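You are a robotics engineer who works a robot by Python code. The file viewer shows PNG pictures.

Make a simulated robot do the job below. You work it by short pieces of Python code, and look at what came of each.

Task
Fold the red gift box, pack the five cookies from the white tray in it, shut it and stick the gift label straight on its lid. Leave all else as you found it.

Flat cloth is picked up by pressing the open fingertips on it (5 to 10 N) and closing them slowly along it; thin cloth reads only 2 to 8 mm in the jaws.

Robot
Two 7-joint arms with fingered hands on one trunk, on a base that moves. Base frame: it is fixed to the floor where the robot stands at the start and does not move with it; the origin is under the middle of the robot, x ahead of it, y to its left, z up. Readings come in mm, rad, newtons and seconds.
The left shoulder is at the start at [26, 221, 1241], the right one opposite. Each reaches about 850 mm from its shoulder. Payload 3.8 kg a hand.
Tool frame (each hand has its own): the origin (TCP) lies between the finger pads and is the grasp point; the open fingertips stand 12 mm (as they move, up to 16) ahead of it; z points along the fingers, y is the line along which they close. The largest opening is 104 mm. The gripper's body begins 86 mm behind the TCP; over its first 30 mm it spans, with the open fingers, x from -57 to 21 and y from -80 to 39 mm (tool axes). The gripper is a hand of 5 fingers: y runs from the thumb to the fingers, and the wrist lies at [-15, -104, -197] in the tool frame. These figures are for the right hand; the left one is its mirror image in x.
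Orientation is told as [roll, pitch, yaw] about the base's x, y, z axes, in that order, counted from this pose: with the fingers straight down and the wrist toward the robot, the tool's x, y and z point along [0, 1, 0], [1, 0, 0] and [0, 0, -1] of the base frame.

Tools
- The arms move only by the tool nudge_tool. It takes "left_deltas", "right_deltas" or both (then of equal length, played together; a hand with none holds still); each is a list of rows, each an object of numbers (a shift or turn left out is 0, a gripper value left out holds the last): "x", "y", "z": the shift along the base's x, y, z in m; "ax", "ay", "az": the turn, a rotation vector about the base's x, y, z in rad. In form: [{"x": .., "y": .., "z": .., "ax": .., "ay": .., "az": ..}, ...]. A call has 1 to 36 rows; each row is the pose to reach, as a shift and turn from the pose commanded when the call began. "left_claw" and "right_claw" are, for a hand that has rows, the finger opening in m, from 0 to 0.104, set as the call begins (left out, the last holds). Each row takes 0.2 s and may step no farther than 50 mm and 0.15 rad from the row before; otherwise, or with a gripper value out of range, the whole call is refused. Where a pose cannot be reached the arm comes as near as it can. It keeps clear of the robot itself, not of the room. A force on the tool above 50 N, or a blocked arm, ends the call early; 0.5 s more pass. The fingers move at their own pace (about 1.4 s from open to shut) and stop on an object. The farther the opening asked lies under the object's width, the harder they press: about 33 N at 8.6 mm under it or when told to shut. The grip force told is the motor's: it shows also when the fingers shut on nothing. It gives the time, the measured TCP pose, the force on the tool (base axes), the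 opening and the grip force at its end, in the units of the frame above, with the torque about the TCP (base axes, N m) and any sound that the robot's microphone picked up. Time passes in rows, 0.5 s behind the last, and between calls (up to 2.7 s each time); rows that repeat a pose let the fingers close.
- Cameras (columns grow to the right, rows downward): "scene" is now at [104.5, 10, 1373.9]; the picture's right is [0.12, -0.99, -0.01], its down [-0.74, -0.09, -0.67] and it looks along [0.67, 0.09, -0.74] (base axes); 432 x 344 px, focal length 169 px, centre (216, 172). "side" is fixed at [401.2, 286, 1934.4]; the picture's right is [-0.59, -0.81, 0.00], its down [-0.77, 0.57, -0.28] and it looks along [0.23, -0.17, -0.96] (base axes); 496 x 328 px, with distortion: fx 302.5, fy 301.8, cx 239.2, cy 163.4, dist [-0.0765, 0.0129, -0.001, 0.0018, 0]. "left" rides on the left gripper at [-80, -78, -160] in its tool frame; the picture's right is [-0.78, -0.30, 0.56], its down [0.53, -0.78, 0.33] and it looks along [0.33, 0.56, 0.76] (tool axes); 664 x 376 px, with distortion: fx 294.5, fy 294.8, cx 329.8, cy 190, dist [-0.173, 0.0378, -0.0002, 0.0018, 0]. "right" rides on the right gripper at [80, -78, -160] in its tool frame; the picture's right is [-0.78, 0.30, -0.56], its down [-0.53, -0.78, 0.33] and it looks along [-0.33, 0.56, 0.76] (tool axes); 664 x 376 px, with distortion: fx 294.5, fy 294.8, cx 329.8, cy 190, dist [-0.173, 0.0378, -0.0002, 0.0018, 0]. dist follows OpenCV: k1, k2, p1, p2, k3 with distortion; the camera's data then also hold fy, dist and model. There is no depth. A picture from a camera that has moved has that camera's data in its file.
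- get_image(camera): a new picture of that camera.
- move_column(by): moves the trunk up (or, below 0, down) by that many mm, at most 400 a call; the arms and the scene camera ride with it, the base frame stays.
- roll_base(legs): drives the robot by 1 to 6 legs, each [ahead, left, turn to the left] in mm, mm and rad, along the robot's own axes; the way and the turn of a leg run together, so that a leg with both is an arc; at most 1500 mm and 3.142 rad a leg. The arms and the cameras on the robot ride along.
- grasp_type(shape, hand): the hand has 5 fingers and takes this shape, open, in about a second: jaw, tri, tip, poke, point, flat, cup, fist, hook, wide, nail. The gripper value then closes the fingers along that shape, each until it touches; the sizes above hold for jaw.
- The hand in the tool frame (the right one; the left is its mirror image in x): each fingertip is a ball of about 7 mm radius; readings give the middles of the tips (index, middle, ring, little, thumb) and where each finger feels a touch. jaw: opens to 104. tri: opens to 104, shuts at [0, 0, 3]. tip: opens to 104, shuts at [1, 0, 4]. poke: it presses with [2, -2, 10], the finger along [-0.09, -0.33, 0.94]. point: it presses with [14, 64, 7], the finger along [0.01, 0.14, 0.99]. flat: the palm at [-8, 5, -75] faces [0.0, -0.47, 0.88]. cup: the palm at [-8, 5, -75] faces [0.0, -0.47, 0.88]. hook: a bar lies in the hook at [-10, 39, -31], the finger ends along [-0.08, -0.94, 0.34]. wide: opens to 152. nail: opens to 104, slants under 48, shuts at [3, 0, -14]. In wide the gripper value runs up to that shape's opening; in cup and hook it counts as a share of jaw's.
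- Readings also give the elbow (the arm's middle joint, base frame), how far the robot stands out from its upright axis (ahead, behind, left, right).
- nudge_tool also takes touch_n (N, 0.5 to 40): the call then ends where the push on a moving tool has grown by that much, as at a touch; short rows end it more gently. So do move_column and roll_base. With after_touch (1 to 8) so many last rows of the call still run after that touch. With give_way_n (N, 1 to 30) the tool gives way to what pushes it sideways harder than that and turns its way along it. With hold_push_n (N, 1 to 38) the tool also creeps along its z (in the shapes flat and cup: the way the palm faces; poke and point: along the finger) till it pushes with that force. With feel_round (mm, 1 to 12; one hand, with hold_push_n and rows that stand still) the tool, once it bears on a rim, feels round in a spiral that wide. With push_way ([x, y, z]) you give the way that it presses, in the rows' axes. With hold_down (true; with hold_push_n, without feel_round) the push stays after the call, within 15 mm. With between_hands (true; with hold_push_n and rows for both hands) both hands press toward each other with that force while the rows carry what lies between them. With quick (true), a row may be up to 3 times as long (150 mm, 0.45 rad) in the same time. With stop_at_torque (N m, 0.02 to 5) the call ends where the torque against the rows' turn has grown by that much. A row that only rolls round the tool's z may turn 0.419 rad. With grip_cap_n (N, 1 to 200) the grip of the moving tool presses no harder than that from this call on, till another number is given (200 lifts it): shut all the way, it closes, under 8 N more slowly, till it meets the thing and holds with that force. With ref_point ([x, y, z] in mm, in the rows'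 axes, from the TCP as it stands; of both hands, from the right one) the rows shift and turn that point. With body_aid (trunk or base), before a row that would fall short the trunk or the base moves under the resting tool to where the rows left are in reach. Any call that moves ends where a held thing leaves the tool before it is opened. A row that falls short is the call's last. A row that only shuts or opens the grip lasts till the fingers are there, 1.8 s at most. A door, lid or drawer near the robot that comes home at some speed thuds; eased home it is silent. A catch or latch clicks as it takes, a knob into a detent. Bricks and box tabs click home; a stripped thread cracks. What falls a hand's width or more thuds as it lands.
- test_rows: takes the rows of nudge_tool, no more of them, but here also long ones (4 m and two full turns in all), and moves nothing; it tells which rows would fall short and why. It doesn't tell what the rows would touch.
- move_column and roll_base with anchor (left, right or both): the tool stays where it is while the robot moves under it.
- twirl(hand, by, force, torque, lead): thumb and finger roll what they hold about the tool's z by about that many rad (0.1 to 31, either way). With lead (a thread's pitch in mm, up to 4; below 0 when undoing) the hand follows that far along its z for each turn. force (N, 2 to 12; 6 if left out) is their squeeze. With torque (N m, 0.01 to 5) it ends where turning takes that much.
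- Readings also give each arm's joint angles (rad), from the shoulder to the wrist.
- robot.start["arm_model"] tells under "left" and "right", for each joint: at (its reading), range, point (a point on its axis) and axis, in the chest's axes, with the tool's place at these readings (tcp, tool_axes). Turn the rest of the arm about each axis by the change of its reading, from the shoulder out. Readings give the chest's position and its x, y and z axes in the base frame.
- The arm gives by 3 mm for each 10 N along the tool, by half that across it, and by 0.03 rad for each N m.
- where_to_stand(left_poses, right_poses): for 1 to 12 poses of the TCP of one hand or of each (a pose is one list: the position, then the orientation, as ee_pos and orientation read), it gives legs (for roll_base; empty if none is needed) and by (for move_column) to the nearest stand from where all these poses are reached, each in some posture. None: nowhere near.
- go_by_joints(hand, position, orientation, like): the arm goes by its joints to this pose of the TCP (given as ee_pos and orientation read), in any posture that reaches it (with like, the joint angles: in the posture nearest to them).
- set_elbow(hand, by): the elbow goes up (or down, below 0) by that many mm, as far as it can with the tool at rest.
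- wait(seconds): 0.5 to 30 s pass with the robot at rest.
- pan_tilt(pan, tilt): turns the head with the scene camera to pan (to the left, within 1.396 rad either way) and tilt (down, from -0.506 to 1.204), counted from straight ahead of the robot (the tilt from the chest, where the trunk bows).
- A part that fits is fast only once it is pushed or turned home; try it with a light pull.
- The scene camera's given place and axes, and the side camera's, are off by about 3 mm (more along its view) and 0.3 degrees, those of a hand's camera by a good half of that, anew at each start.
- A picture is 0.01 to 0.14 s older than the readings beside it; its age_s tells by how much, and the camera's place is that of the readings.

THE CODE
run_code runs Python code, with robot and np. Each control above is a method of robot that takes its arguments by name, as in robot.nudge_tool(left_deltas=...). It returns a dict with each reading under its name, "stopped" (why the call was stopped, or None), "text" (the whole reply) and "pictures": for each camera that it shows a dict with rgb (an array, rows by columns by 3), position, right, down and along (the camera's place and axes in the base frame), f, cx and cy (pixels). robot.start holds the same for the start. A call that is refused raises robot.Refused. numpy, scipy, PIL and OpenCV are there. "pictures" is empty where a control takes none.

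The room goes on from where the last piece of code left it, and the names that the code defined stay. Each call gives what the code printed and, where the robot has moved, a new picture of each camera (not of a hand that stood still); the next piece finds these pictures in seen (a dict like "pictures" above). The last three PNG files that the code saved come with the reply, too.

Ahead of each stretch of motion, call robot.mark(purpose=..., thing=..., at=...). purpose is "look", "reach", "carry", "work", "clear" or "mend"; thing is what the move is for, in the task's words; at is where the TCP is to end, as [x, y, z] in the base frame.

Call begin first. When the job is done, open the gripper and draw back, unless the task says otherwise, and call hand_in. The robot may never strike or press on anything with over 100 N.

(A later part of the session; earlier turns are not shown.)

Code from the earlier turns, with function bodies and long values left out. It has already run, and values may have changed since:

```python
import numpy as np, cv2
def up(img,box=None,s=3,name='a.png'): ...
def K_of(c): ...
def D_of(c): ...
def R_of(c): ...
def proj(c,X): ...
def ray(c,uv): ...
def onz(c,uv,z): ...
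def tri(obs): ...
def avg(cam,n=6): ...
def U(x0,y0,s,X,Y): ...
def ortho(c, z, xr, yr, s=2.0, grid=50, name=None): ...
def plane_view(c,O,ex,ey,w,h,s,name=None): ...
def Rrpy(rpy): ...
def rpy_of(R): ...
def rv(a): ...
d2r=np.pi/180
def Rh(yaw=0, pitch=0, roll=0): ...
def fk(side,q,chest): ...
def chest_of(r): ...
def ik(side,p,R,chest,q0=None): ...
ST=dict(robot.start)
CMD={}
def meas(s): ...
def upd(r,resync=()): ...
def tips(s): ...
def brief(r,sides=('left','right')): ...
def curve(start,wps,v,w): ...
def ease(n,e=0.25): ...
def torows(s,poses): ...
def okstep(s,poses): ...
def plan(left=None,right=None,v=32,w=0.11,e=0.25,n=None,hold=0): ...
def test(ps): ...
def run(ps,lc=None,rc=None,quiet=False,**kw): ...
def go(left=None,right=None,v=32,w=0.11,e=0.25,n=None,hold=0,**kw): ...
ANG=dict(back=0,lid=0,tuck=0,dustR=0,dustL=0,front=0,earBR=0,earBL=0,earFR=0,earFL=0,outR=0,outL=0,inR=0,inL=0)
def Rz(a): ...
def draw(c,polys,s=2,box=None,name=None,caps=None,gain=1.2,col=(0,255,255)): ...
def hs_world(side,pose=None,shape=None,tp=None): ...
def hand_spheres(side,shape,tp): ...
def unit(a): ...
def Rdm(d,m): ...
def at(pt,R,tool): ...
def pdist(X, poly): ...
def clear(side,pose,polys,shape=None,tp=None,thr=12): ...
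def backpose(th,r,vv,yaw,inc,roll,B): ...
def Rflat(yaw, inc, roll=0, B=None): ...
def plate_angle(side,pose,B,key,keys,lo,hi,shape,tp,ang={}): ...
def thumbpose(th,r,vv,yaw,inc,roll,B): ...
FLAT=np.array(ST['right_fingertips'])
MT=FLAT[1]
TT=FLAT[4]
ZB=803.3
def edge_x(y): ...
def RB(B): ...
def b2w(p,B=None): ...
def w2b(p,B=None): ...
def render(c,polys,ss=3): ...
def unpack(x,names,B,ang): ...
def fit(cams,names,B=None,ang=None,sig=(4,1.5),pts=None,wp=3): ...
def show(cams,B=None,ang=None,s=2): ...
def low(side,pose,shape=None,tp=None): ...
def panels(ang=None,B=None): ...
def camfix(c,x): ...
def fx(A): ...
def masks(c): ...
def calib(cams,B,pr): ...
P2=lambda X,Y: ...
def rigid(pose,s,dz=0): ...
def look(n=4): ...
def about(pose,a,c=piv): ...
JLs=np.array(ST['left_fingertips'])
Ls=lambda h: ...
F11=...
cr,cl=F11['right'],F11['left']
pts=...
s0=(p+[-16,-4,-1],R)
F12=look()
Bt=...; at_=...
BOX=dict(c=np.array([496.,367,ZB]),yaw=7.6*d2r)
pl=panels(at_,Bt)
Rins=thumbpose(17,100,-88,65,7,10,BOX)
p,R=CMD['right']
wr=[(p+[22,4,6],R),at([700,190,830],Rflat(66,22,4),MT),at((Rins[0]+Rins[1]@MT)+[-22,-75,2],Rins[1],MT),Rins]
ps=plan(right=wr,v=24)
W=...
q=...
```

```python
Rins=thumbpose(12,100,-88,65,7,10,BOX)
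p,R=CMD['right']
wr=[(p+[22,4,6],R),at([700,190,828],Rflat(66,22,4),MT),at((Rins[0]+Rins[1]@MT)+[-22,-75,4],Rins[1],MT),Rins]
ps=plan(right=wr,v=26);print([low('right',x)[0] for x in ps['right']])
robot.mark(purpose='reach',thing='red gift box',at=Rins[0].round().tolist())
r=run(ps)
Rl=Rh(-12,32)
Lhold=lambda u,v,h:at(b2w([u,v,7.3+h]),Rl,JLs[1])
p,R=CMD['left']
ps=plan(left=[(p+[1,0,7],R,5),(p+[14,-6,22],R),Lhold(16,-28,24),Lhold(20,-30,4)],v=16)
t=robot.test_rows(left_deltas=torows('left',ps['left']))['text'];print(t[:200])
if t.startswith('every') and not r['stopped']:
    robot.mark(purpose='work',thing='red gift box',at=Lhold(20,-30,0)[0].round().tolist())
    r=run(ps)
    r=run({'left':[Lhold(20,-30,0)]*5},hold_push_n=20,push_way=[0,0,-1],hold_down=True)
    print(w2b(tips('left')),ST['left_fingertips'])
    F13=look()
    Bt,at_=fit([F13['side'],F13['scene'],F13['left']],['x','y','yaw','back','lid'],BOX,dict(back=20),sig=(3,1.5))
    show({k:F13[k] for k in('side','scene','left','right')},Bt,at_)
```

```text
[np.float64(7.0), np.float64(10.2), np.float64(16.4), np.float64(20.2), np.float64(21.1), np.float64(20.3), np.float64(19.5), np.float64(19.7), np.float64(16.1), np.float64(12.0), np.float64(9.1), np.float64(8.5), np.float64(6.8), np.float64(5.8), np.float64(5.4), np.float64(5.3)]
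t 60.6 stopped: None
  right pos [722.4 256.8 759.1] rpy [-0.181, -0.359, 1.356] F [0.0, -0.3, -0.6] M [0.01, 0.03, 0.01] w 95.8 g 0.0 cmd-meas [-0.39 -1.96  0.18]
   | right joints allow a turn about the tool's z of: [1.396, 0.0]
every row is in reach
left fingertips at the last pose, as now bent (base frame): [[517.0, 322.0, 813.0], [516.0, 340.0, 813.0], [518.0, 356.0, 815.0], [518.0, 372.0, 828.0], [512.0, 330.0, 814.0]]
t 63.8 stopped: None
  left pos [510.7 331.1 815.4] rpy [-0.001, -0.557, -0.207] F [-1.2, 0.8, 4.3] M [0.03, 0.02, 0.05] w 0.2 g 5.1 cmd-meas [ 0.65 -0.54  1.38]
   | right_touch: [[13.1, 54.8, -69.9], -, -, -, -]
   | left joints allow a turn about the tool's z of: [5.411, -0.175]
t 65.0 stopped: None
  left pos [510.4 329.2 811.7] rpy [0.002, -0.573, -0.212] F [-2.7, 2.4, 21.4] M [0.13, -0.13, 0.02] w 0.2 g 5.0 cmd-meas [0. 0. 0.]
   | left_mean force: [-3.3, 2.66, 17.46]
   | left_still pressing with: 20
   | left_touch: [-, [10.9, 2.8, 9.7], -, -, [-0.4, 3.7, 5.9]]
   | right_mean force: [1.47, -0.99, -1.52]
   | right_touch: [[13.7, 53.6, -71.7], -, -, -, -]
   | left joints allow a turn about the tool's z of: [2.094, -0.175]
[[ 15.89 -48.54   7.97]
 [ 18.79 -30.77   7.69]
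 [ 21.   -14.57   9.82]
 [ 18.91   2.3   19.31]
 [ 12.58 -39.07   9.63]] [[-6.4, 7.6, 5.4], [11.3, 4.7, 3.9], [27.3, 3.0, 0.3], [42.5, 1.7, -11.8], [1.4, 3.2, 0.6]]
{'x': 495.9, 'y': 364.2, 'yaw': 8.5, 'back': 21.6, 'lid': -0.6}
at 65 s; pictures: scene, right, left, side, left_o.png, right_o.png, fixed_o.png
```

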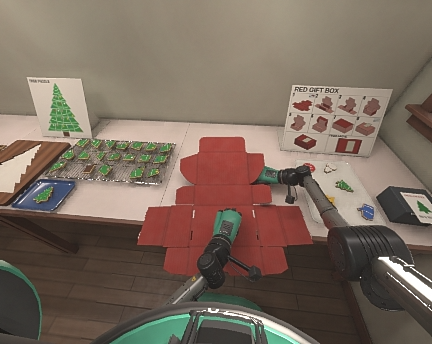

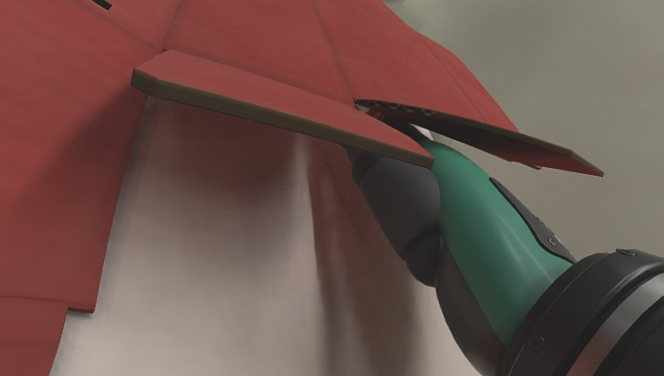

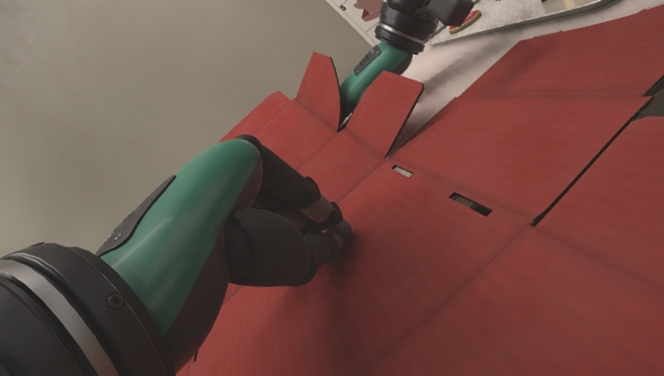

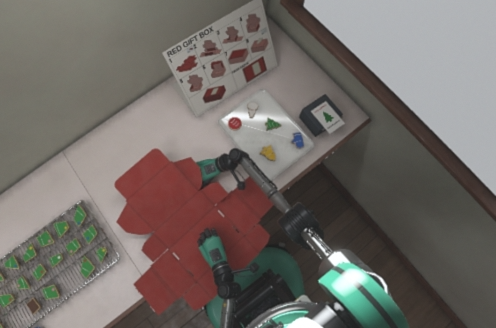

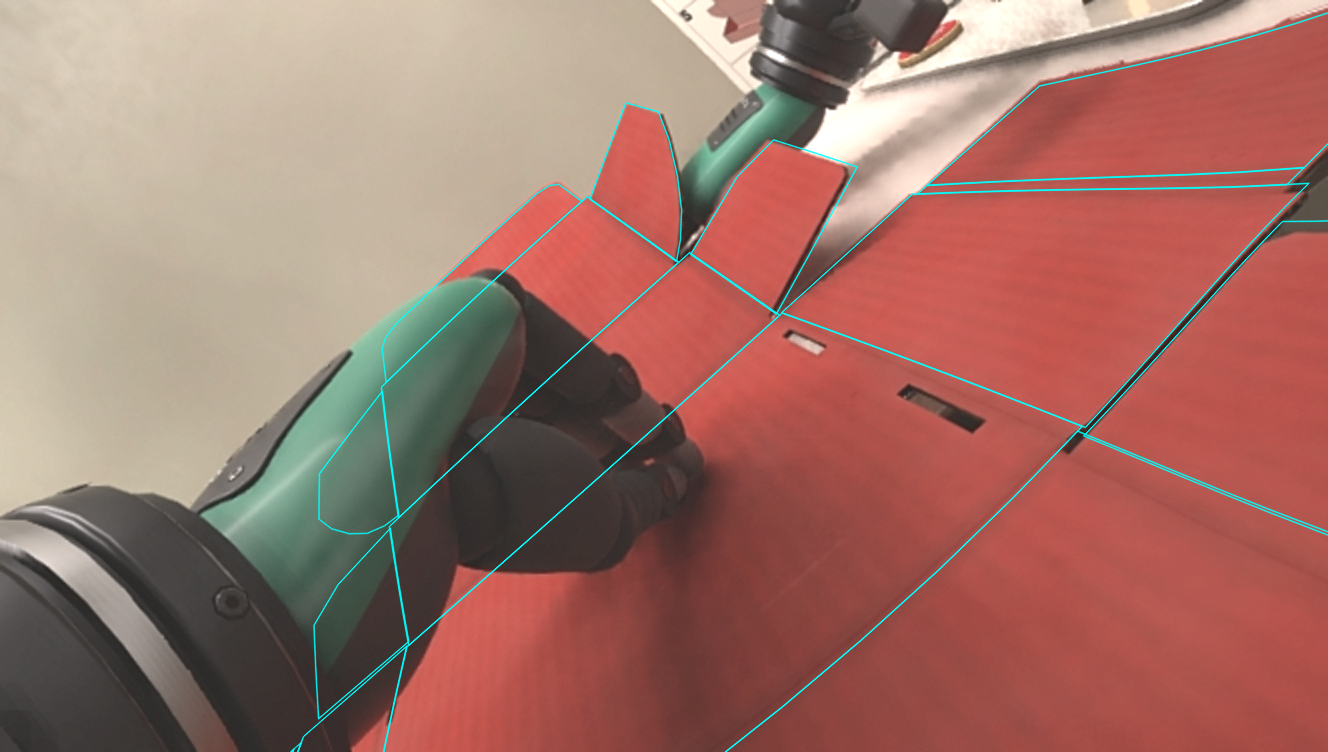

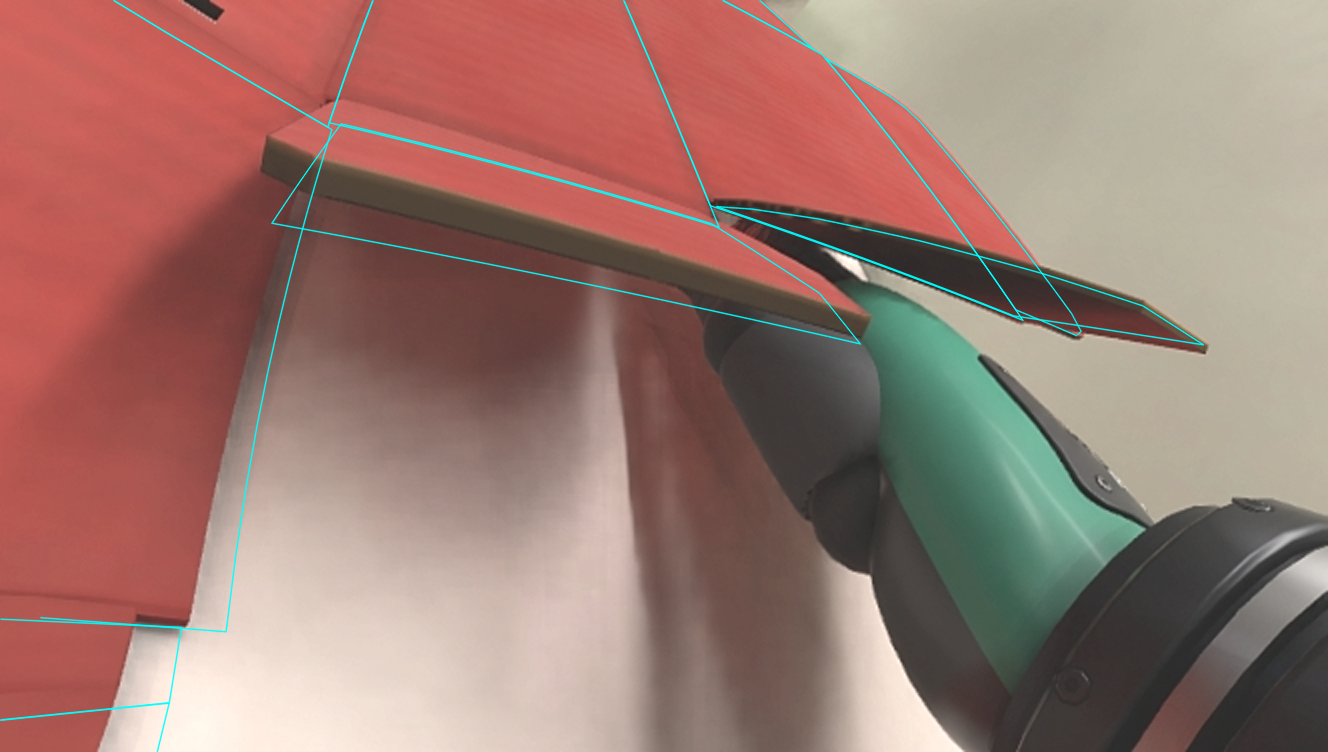

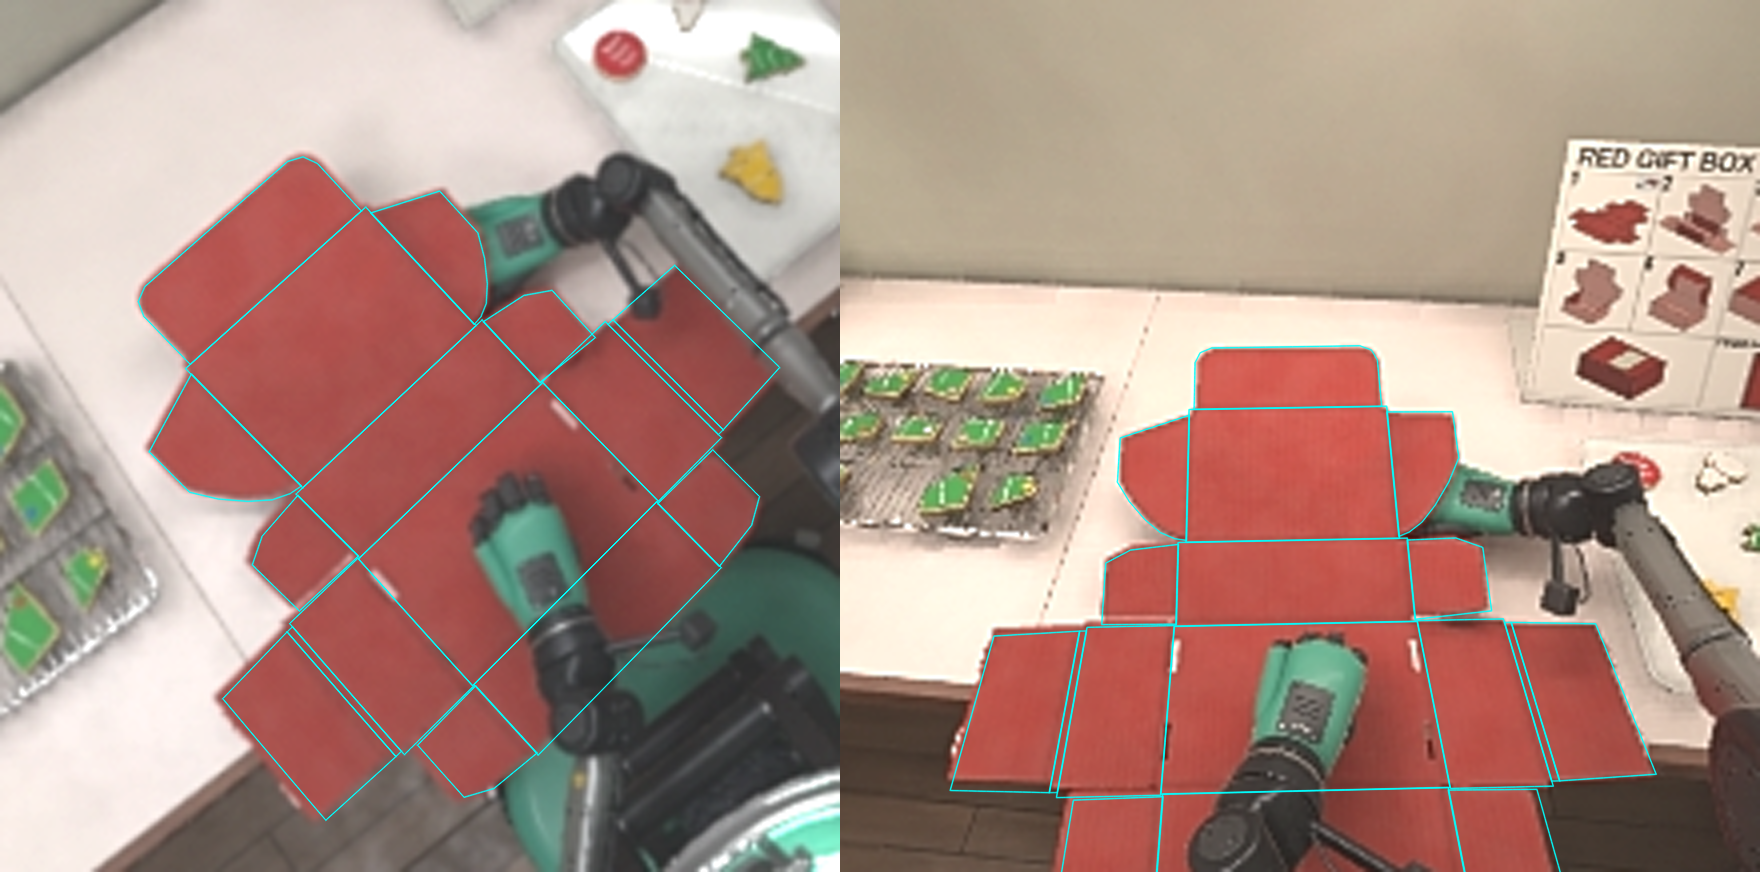

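```python
BOX=Bt
W=[(34,102,-86,66,5,16),(52,108,-84,72,4,16),(70,114,-82,80,6,10)]
ps=plan(right=[thumbpose(*a,BOX) for a in W],v=14,hold=2)
test(ps)
robot.mark(purpose='work',thing='red gift box',at=ps['right'][-1][0].round().tolist())
r=run(ps);print(ST['left_ee_pos'],ST['left_ft_force'])
F14=look()
Bt,at_=fit([F14['side'],F14['scene'],F14['left']],['x','y','yaw','back','lid'],BOX,dict(back=70),sig=(3,1.5))
show({k:F14[k] for k in('side','scene','left','right')},Bt,at_)
```

```text
rows 12
every row is in reach
right fingertips at the last pose, as now bent (base frame): [[660.0, 348.0, 906.0], [682.0, 358.0, 910.0], [704.0, 349.0, 914.0], [725.0, 324.0, 921.0], [631.0, 302.0, 907.0]]
t 67.5 stopped: None
  right pos [680.  268.8 849.9] rpy [-0.188, -0.372, 1.632] F [2.8, 0.4, -0.7] M [-0.07, 0.04, -0.03] w 96.0 g 0.0 cmd-meas [ 1.86 -2.07  0.53]
   | left_mean force: [-3.15, 2.66, 20.24]
   | left_still pressing with: 20
   | left_touch: [-, [10.7, 2.8, 9.2], -, -, [0.2, 2.6, 6.3]]
   | right_mean force: [2.21, 0.39, -1.55]
   | right_touch: [-, -, -, -, [47.9, 55.5, -51.4]]
   | right joints allow a turn about the tool's z of: [1.92, -0.698]
[510.4, 329.2, 811.6] [-3.3, 3.5, 20.7]
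{'x': 495.7, 'y': 365.1, 'yaw': 8.7, 'back': 69.7, 'lid': 4.3}
at 68 s; pictures: scene, right, side, left_o.png, right_o.png, fixed_o.png
```

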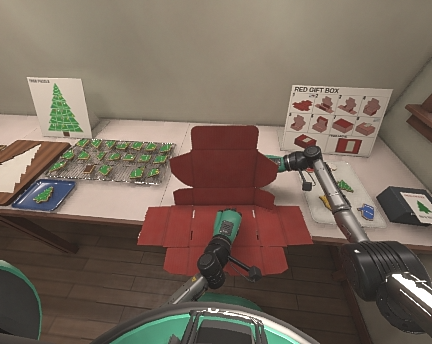

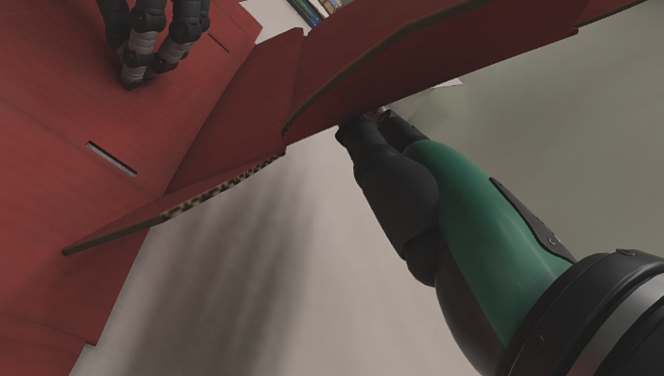

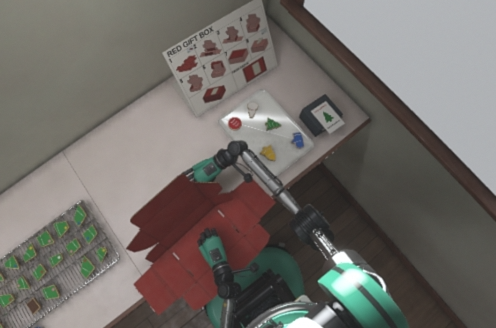

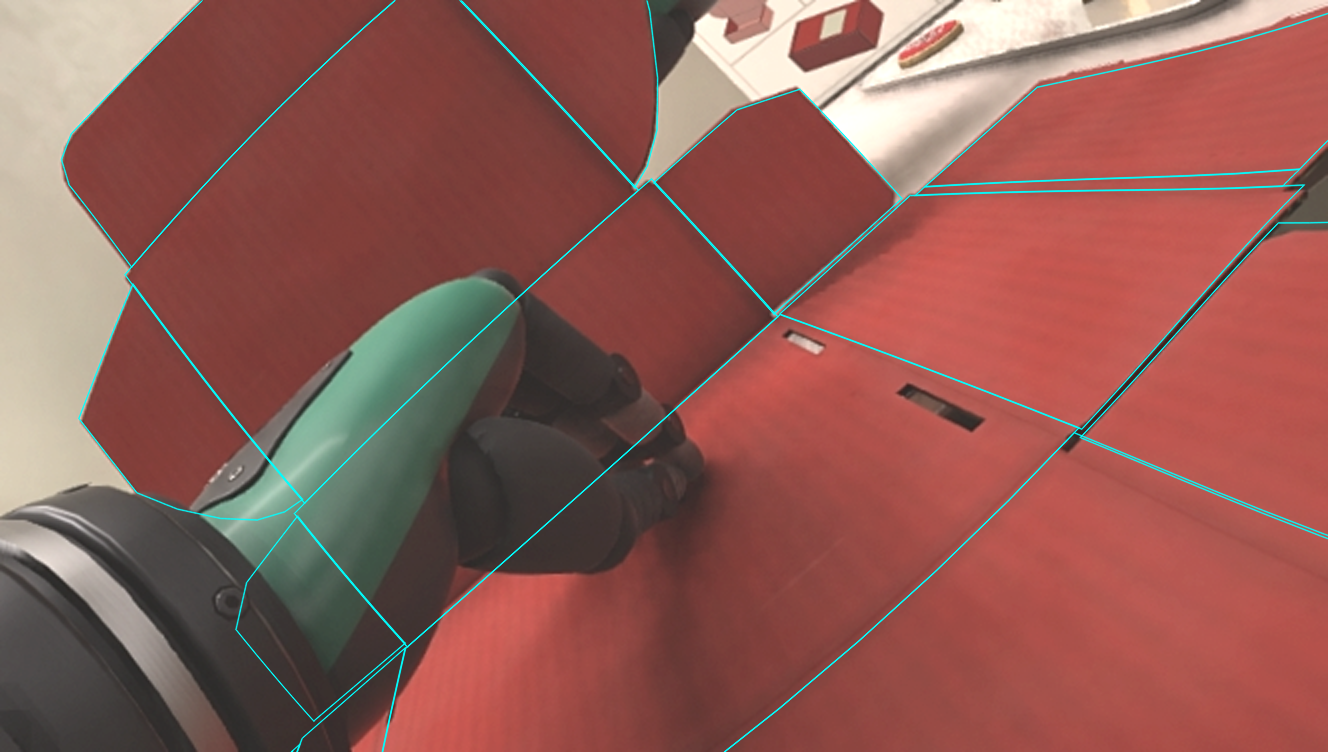

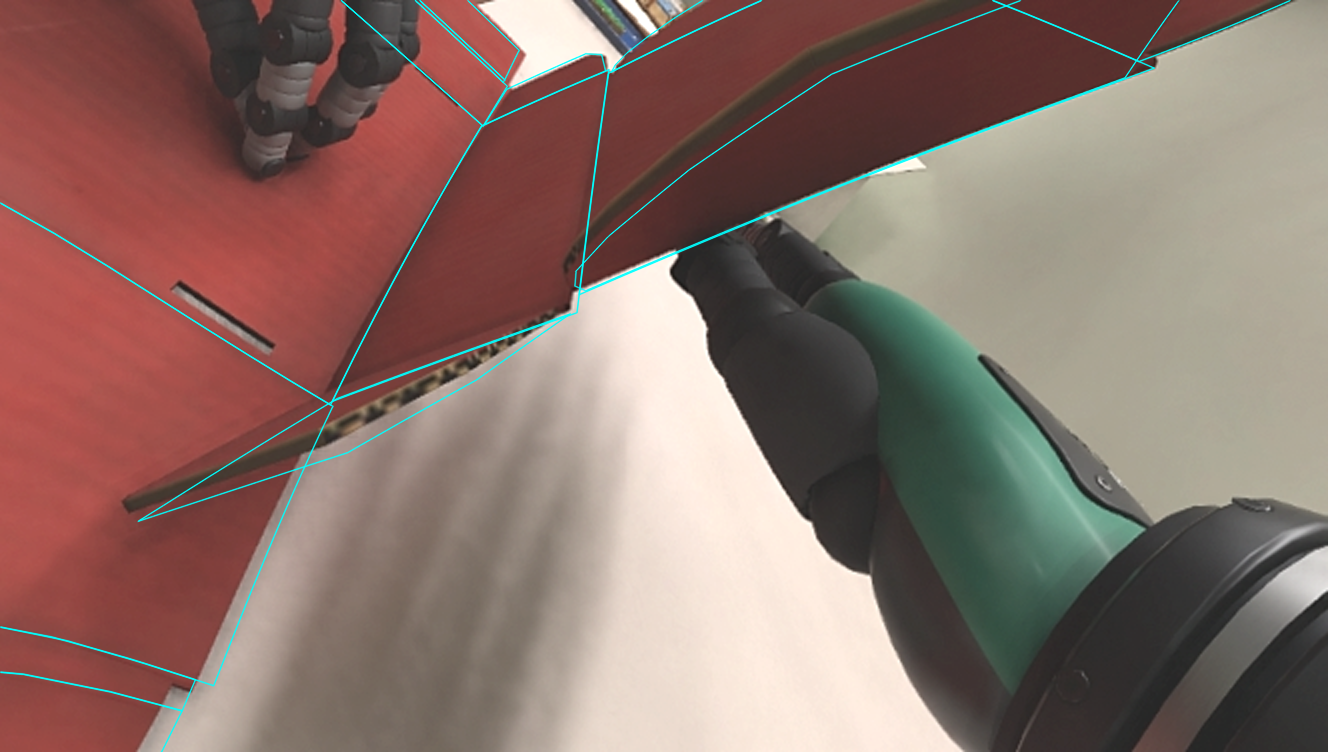

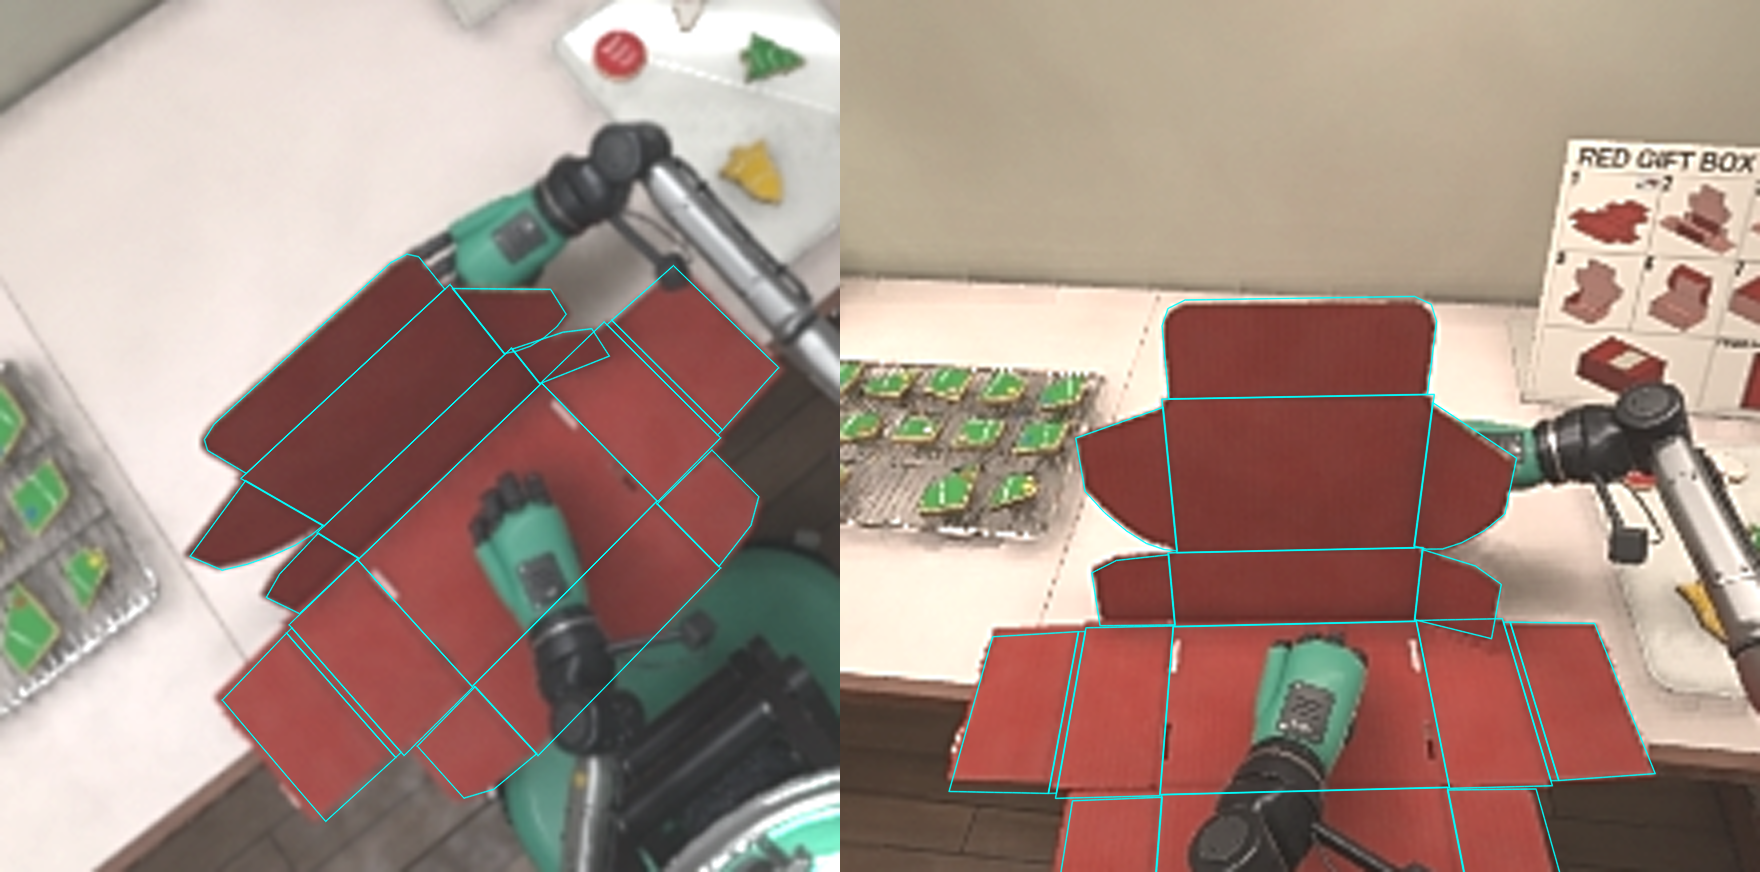

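```python
BOX=Bt
def cl_back(pose,tp): return [(t,min([v[0] for k,v in clear('left',pose,panels(dict(back=t,lid=4)),'jaw',tp,40).items() if k in('back','lid','tuck','dustL','dustR','earBR')]+[40])) for t in(105,110,115,120)]
pm=meas('left');JLs=np.array(ST['left_fingertips'])
print(w2b(tips('left')));print(cl_back(pm,JLs))
for du in(8,14,20): print(du,cl_back((pm[0]-du*RB(BOX)[:,0],pm[1]),JLs))
W=[(90,118,-80,87,8,5),(110,118,-80,91,10,0),(118,118,-80,92,12,0)]
test({'right':[thumbpose(*a,BOX) for a in W]})
up(cv2.convertScaleAbs(F14['right']['rgb'],alpha=1.8),(0,120,320,376),4,'a.png')
```

```text
[[ 15.51 -46.97   7.87]
 [ 18.76 -29.27   7.59]
 [ 21.29 -13.12   9.72]
 [ 19.53   3.79  19.21]
 [ 11.6  -37.36   9.99]]
[(105, 20.4), (110, 14.8), (115, 9.0), (120, 3.1)]
8 [(105, 28.1), (110, 22.3), (115, 16.3), (120, 10.0)]
14 [(105, 33.9), (110, 27.9), (115, 21.7), (120, 15.2)]
20 [(105, 39.7), (110, 33.6), (115, 27.1), (120, 20.4)]
rows 3
every row is in reach
right fingertips at the last pose, as now bent (base frame): [[557.0, 340.0, 901.0], [575.0, 355.0, 899.0], [600.0, 350.0, 901.0], [626.0, 330.0, 906.0], [538.0, 292.0, 912.0]]
at 68 s; pictures: scene, side, a.png
```

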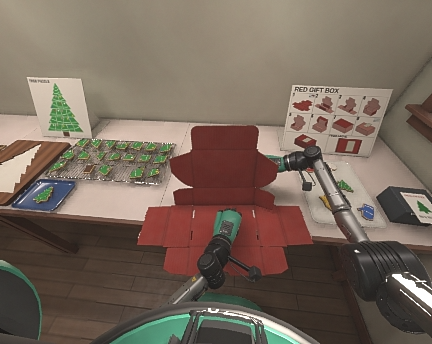

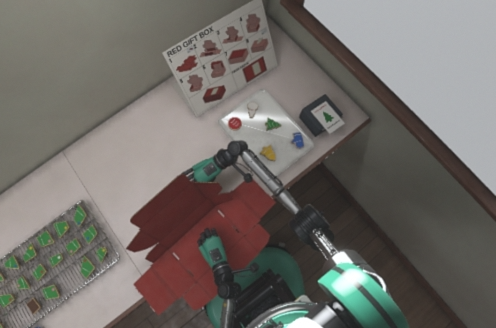

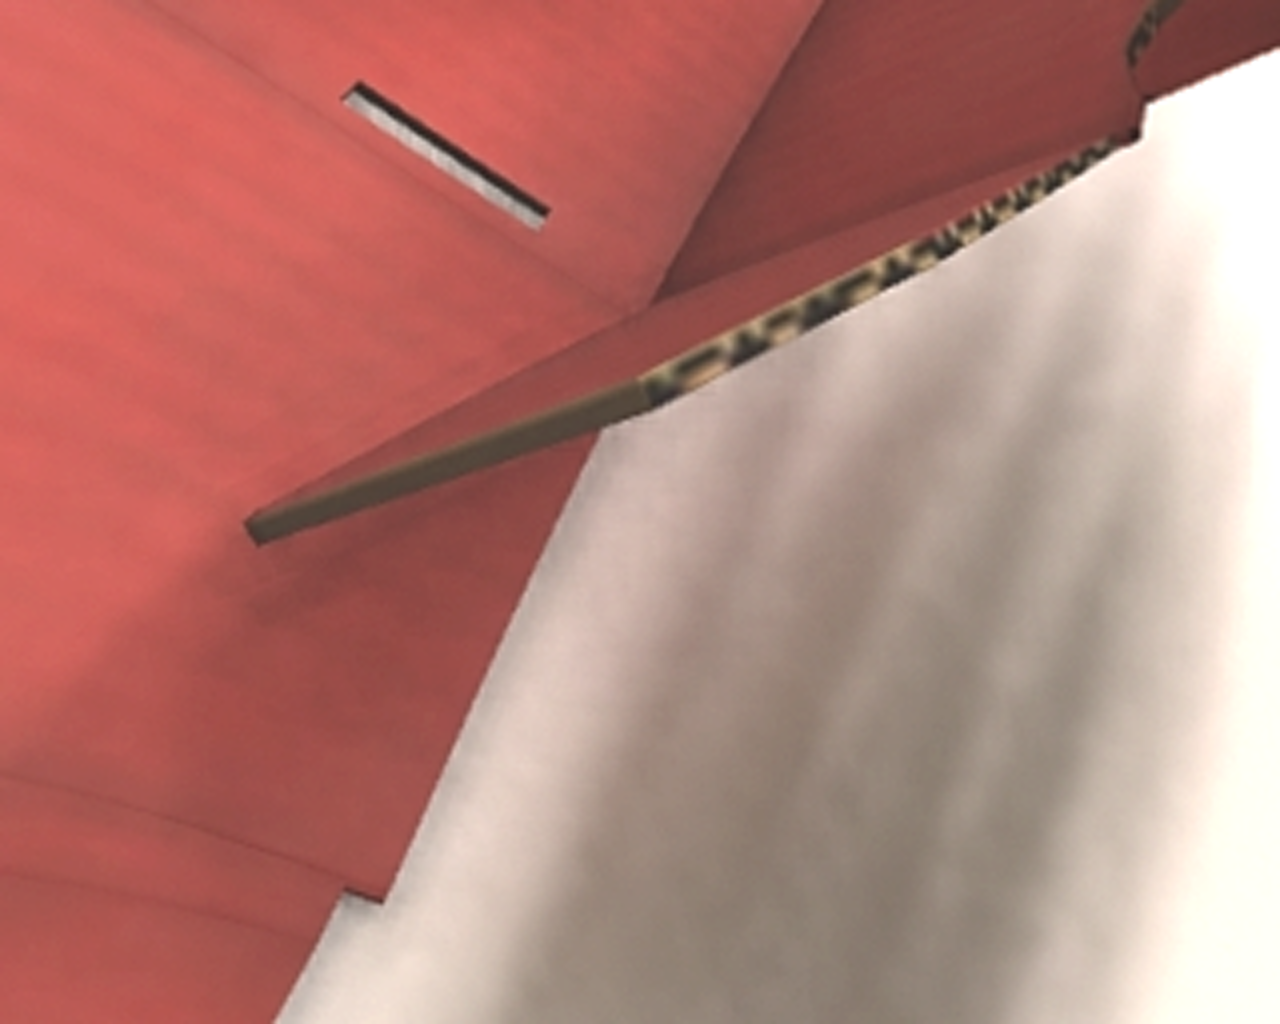

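```python
W=[(90,118,-80,87,8,5),(110,118,-80,91,10,0)]
ps=plan(right=[thumbpose(*a,BOX) for a in W],v=12,hold=2)
robot.mark(purpose='work',thing='red gift box',at=ps['right'][-1][0].round().tolist())
r=run(ps,touch_n=7);print(ST['left_ee_pos'],ST['left_ft_force'])
F15=look()
Bt,at_=fit([F15['side'],F15['scene'],F15['left']],['x','y','yaw','back','lid','earBR'],BOX,dict(back=106,lid=4),sig=(3,1.5))
show({k:F15[k] for k in('side','scene','left','right')},Bt,at_)
```

```text
t 71.9 stopped: stopped in row 11 (right hand): the force on the tool changed by as much as was asked; the commanded pose now lies on the row's line, as far along as the tool got
  right pos [602.7 264.  859. ] rpy [0.019, -0.318, 1.705] F [5.6, 2.7, 1.7] M [-0.07, 0.41, -0.39] w 96.0 g 0.1 cmd-meas [0. 0. 0.]
   | left_mean force: [-3.65, 2.55, 22.43]
   | left_still pressing with: 20
   | left_touch: [-, [10.5, 3.1, 8.5], -, -, [-1.0, 2.8, 6.1]]
   | right_mean force: [6.57, 1.85, 3.46]
   | right_touch: [-, -, -, -, [36.8, 62.1, -38.8]]
   | right joints allow a turn about the tool's z of: [2.618, -1.745]
   | stopped in row 11 (right hand): the force on the tool changed by as much as was asked; the commanded pose now lies on the row's line, as far along as the tool got
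[509.8, 329.9, 813.5] [-4.3, 3.0, 21.2]
{'x': 500.5, 'y': 364.3, 'yaw': 7.1, 'back': 90.7, 'lid': 21.7, 'earBR': 36.9}
at 72 s; pictures: scene, right, side, left_o.png, right_o.png, fixed_o.png
```

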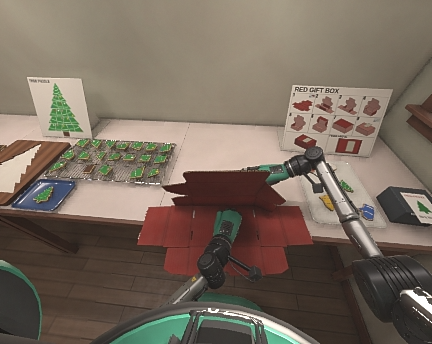

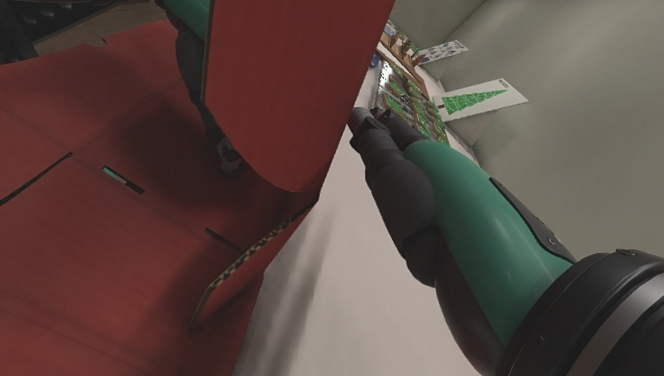

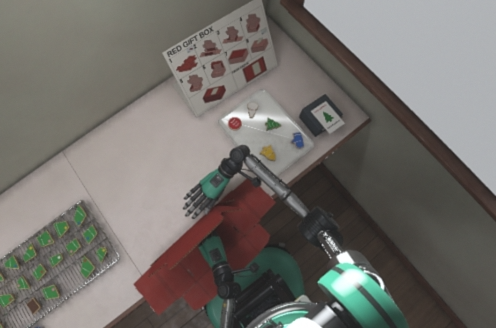

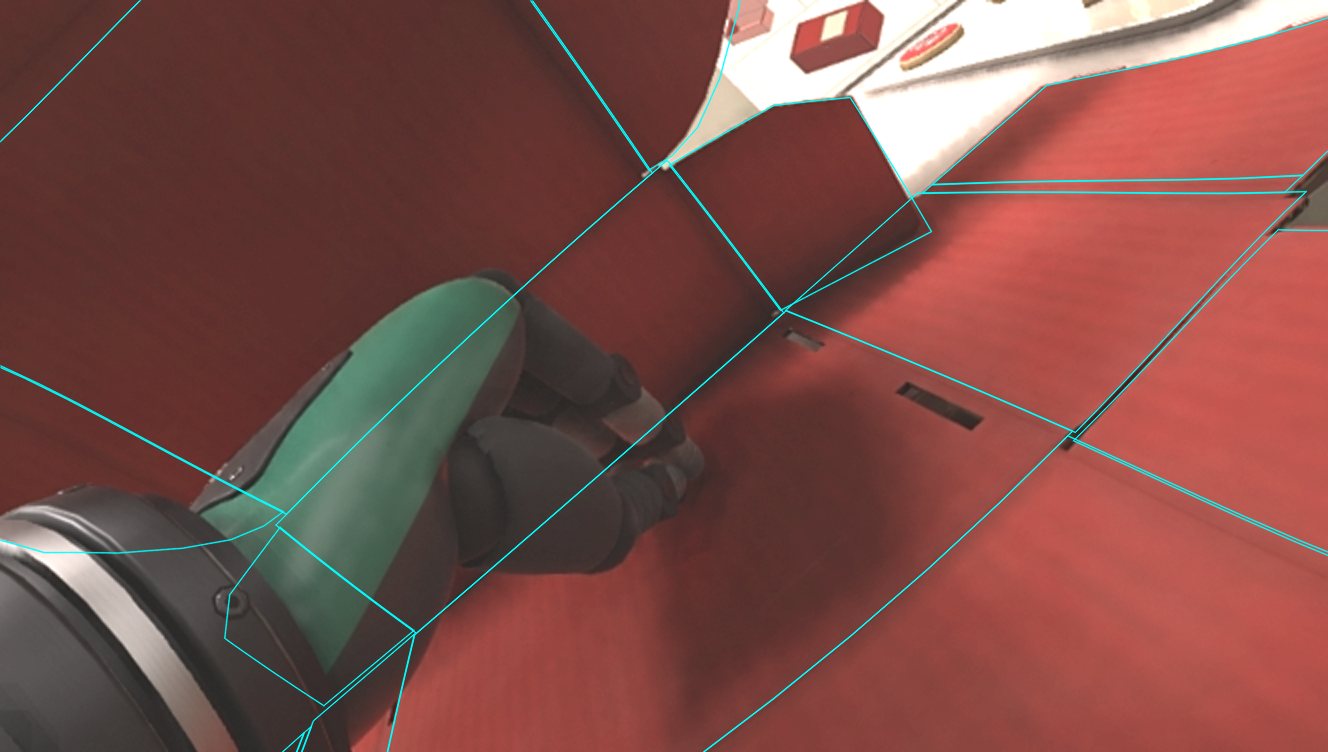

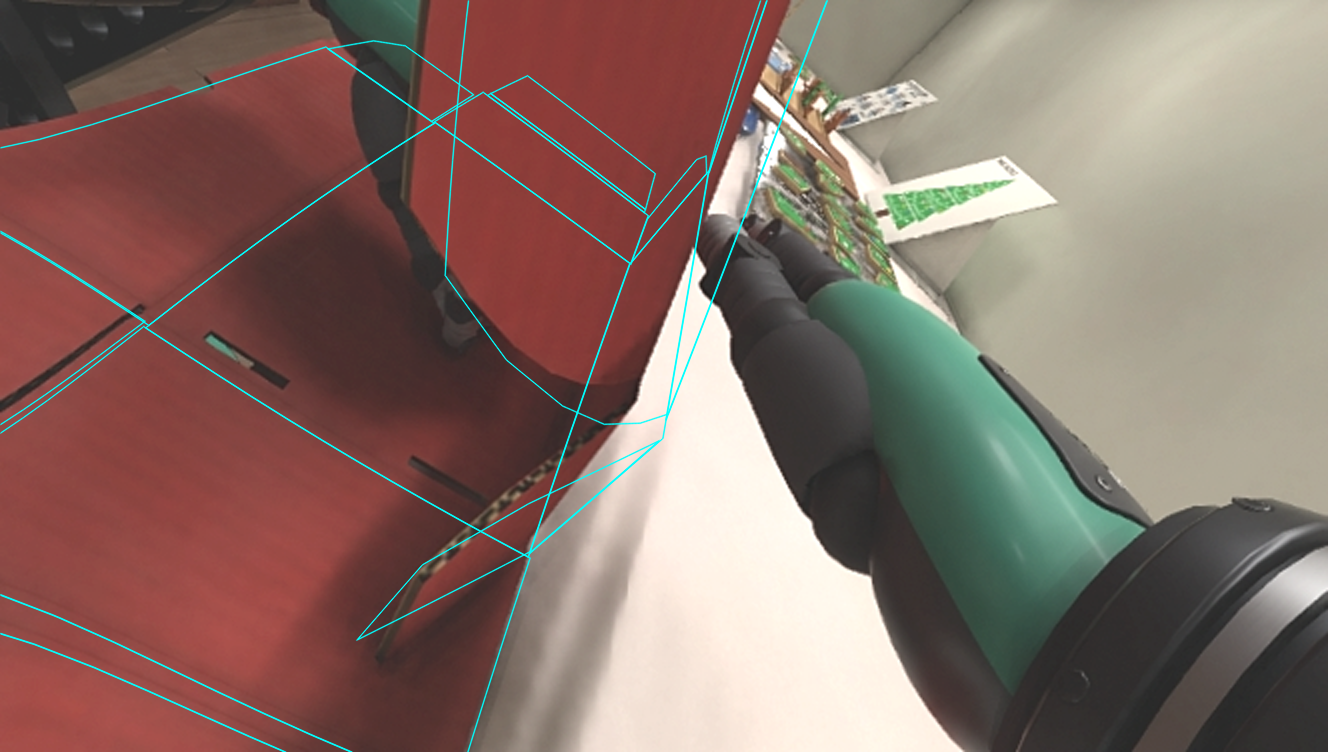

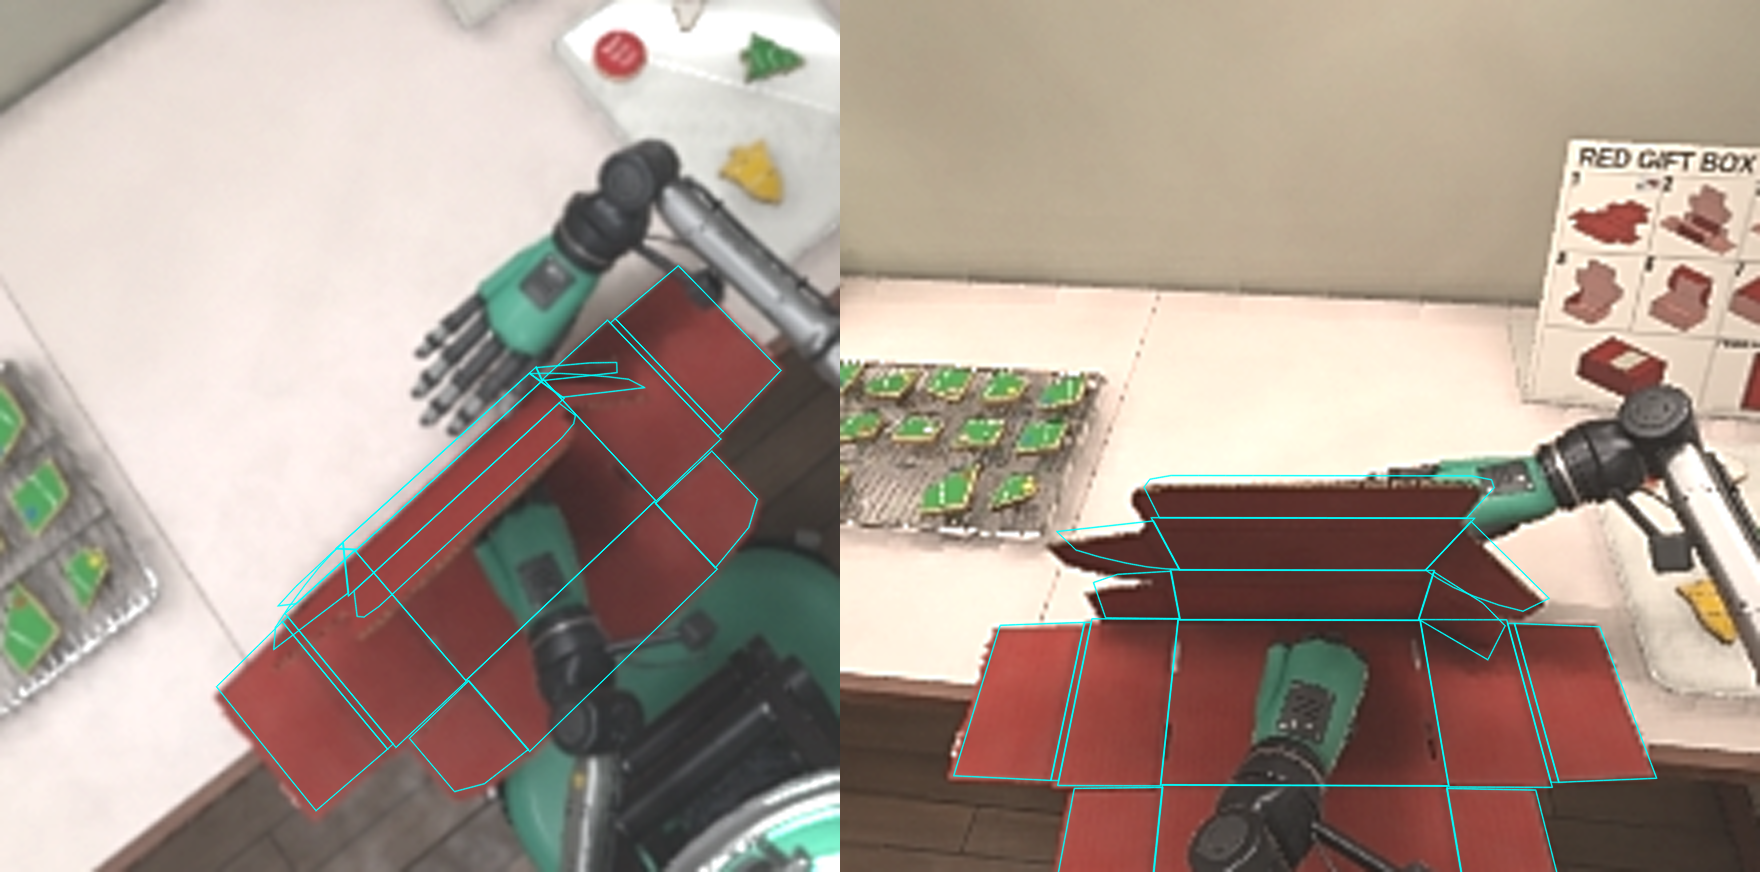

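```python
x1=thumbpose(85,116,-84,88,10,0,BOX);x2=at(b2w([128,-125,105]),Rflat(84,14,0),TT)
robot.mark(purpose='clear',thing='red gift box',at=x2[0].round().tolist())
r=go(right=[x1,x2],v=16)
F16=look()
Bt,at_=fit([F16['side'],F16['scene'],F16['left']],['x','y','yaw','back','lid','earBR','dustR'],BOX,dict(back=78,lid=4,earBR=30),sig=(3,1.5))
show({k:F16[k] for k in('side','scene','left','right')},Bt,at_)
```

```text
t 74.7 stopped: None
  right pos [685.1 218.9 845.9] rpy [-0.006, -0.252, 1.636] F [-0.1, -0.7, -1.0] M [0.02, 0.02, -0.01] w 96.0 g 0.1 cmd-meas [-1.91  0.65  2.78]
   | left_still pressing with: 20
   | left_touch: [-, [11.4, 3.3, 9.1], -, -, [0.0, 2.6, 4.8]]
   | right_touch: [-, -, -, -, [44.4, 64.1, -47.2]]
   | right joints allow a turn about the tool's z of: [3.665, -0.175]
{'x': 495.0, 'y': 364.6, 'yaw': 8.4, 'back': 60.9, 'lid': 3.4, 'earBR': 28.9, 'dustR': 42.8}
at 75 s; pictures: scene, right, side, left_o.png, right_o.png, fixed_o.png
```

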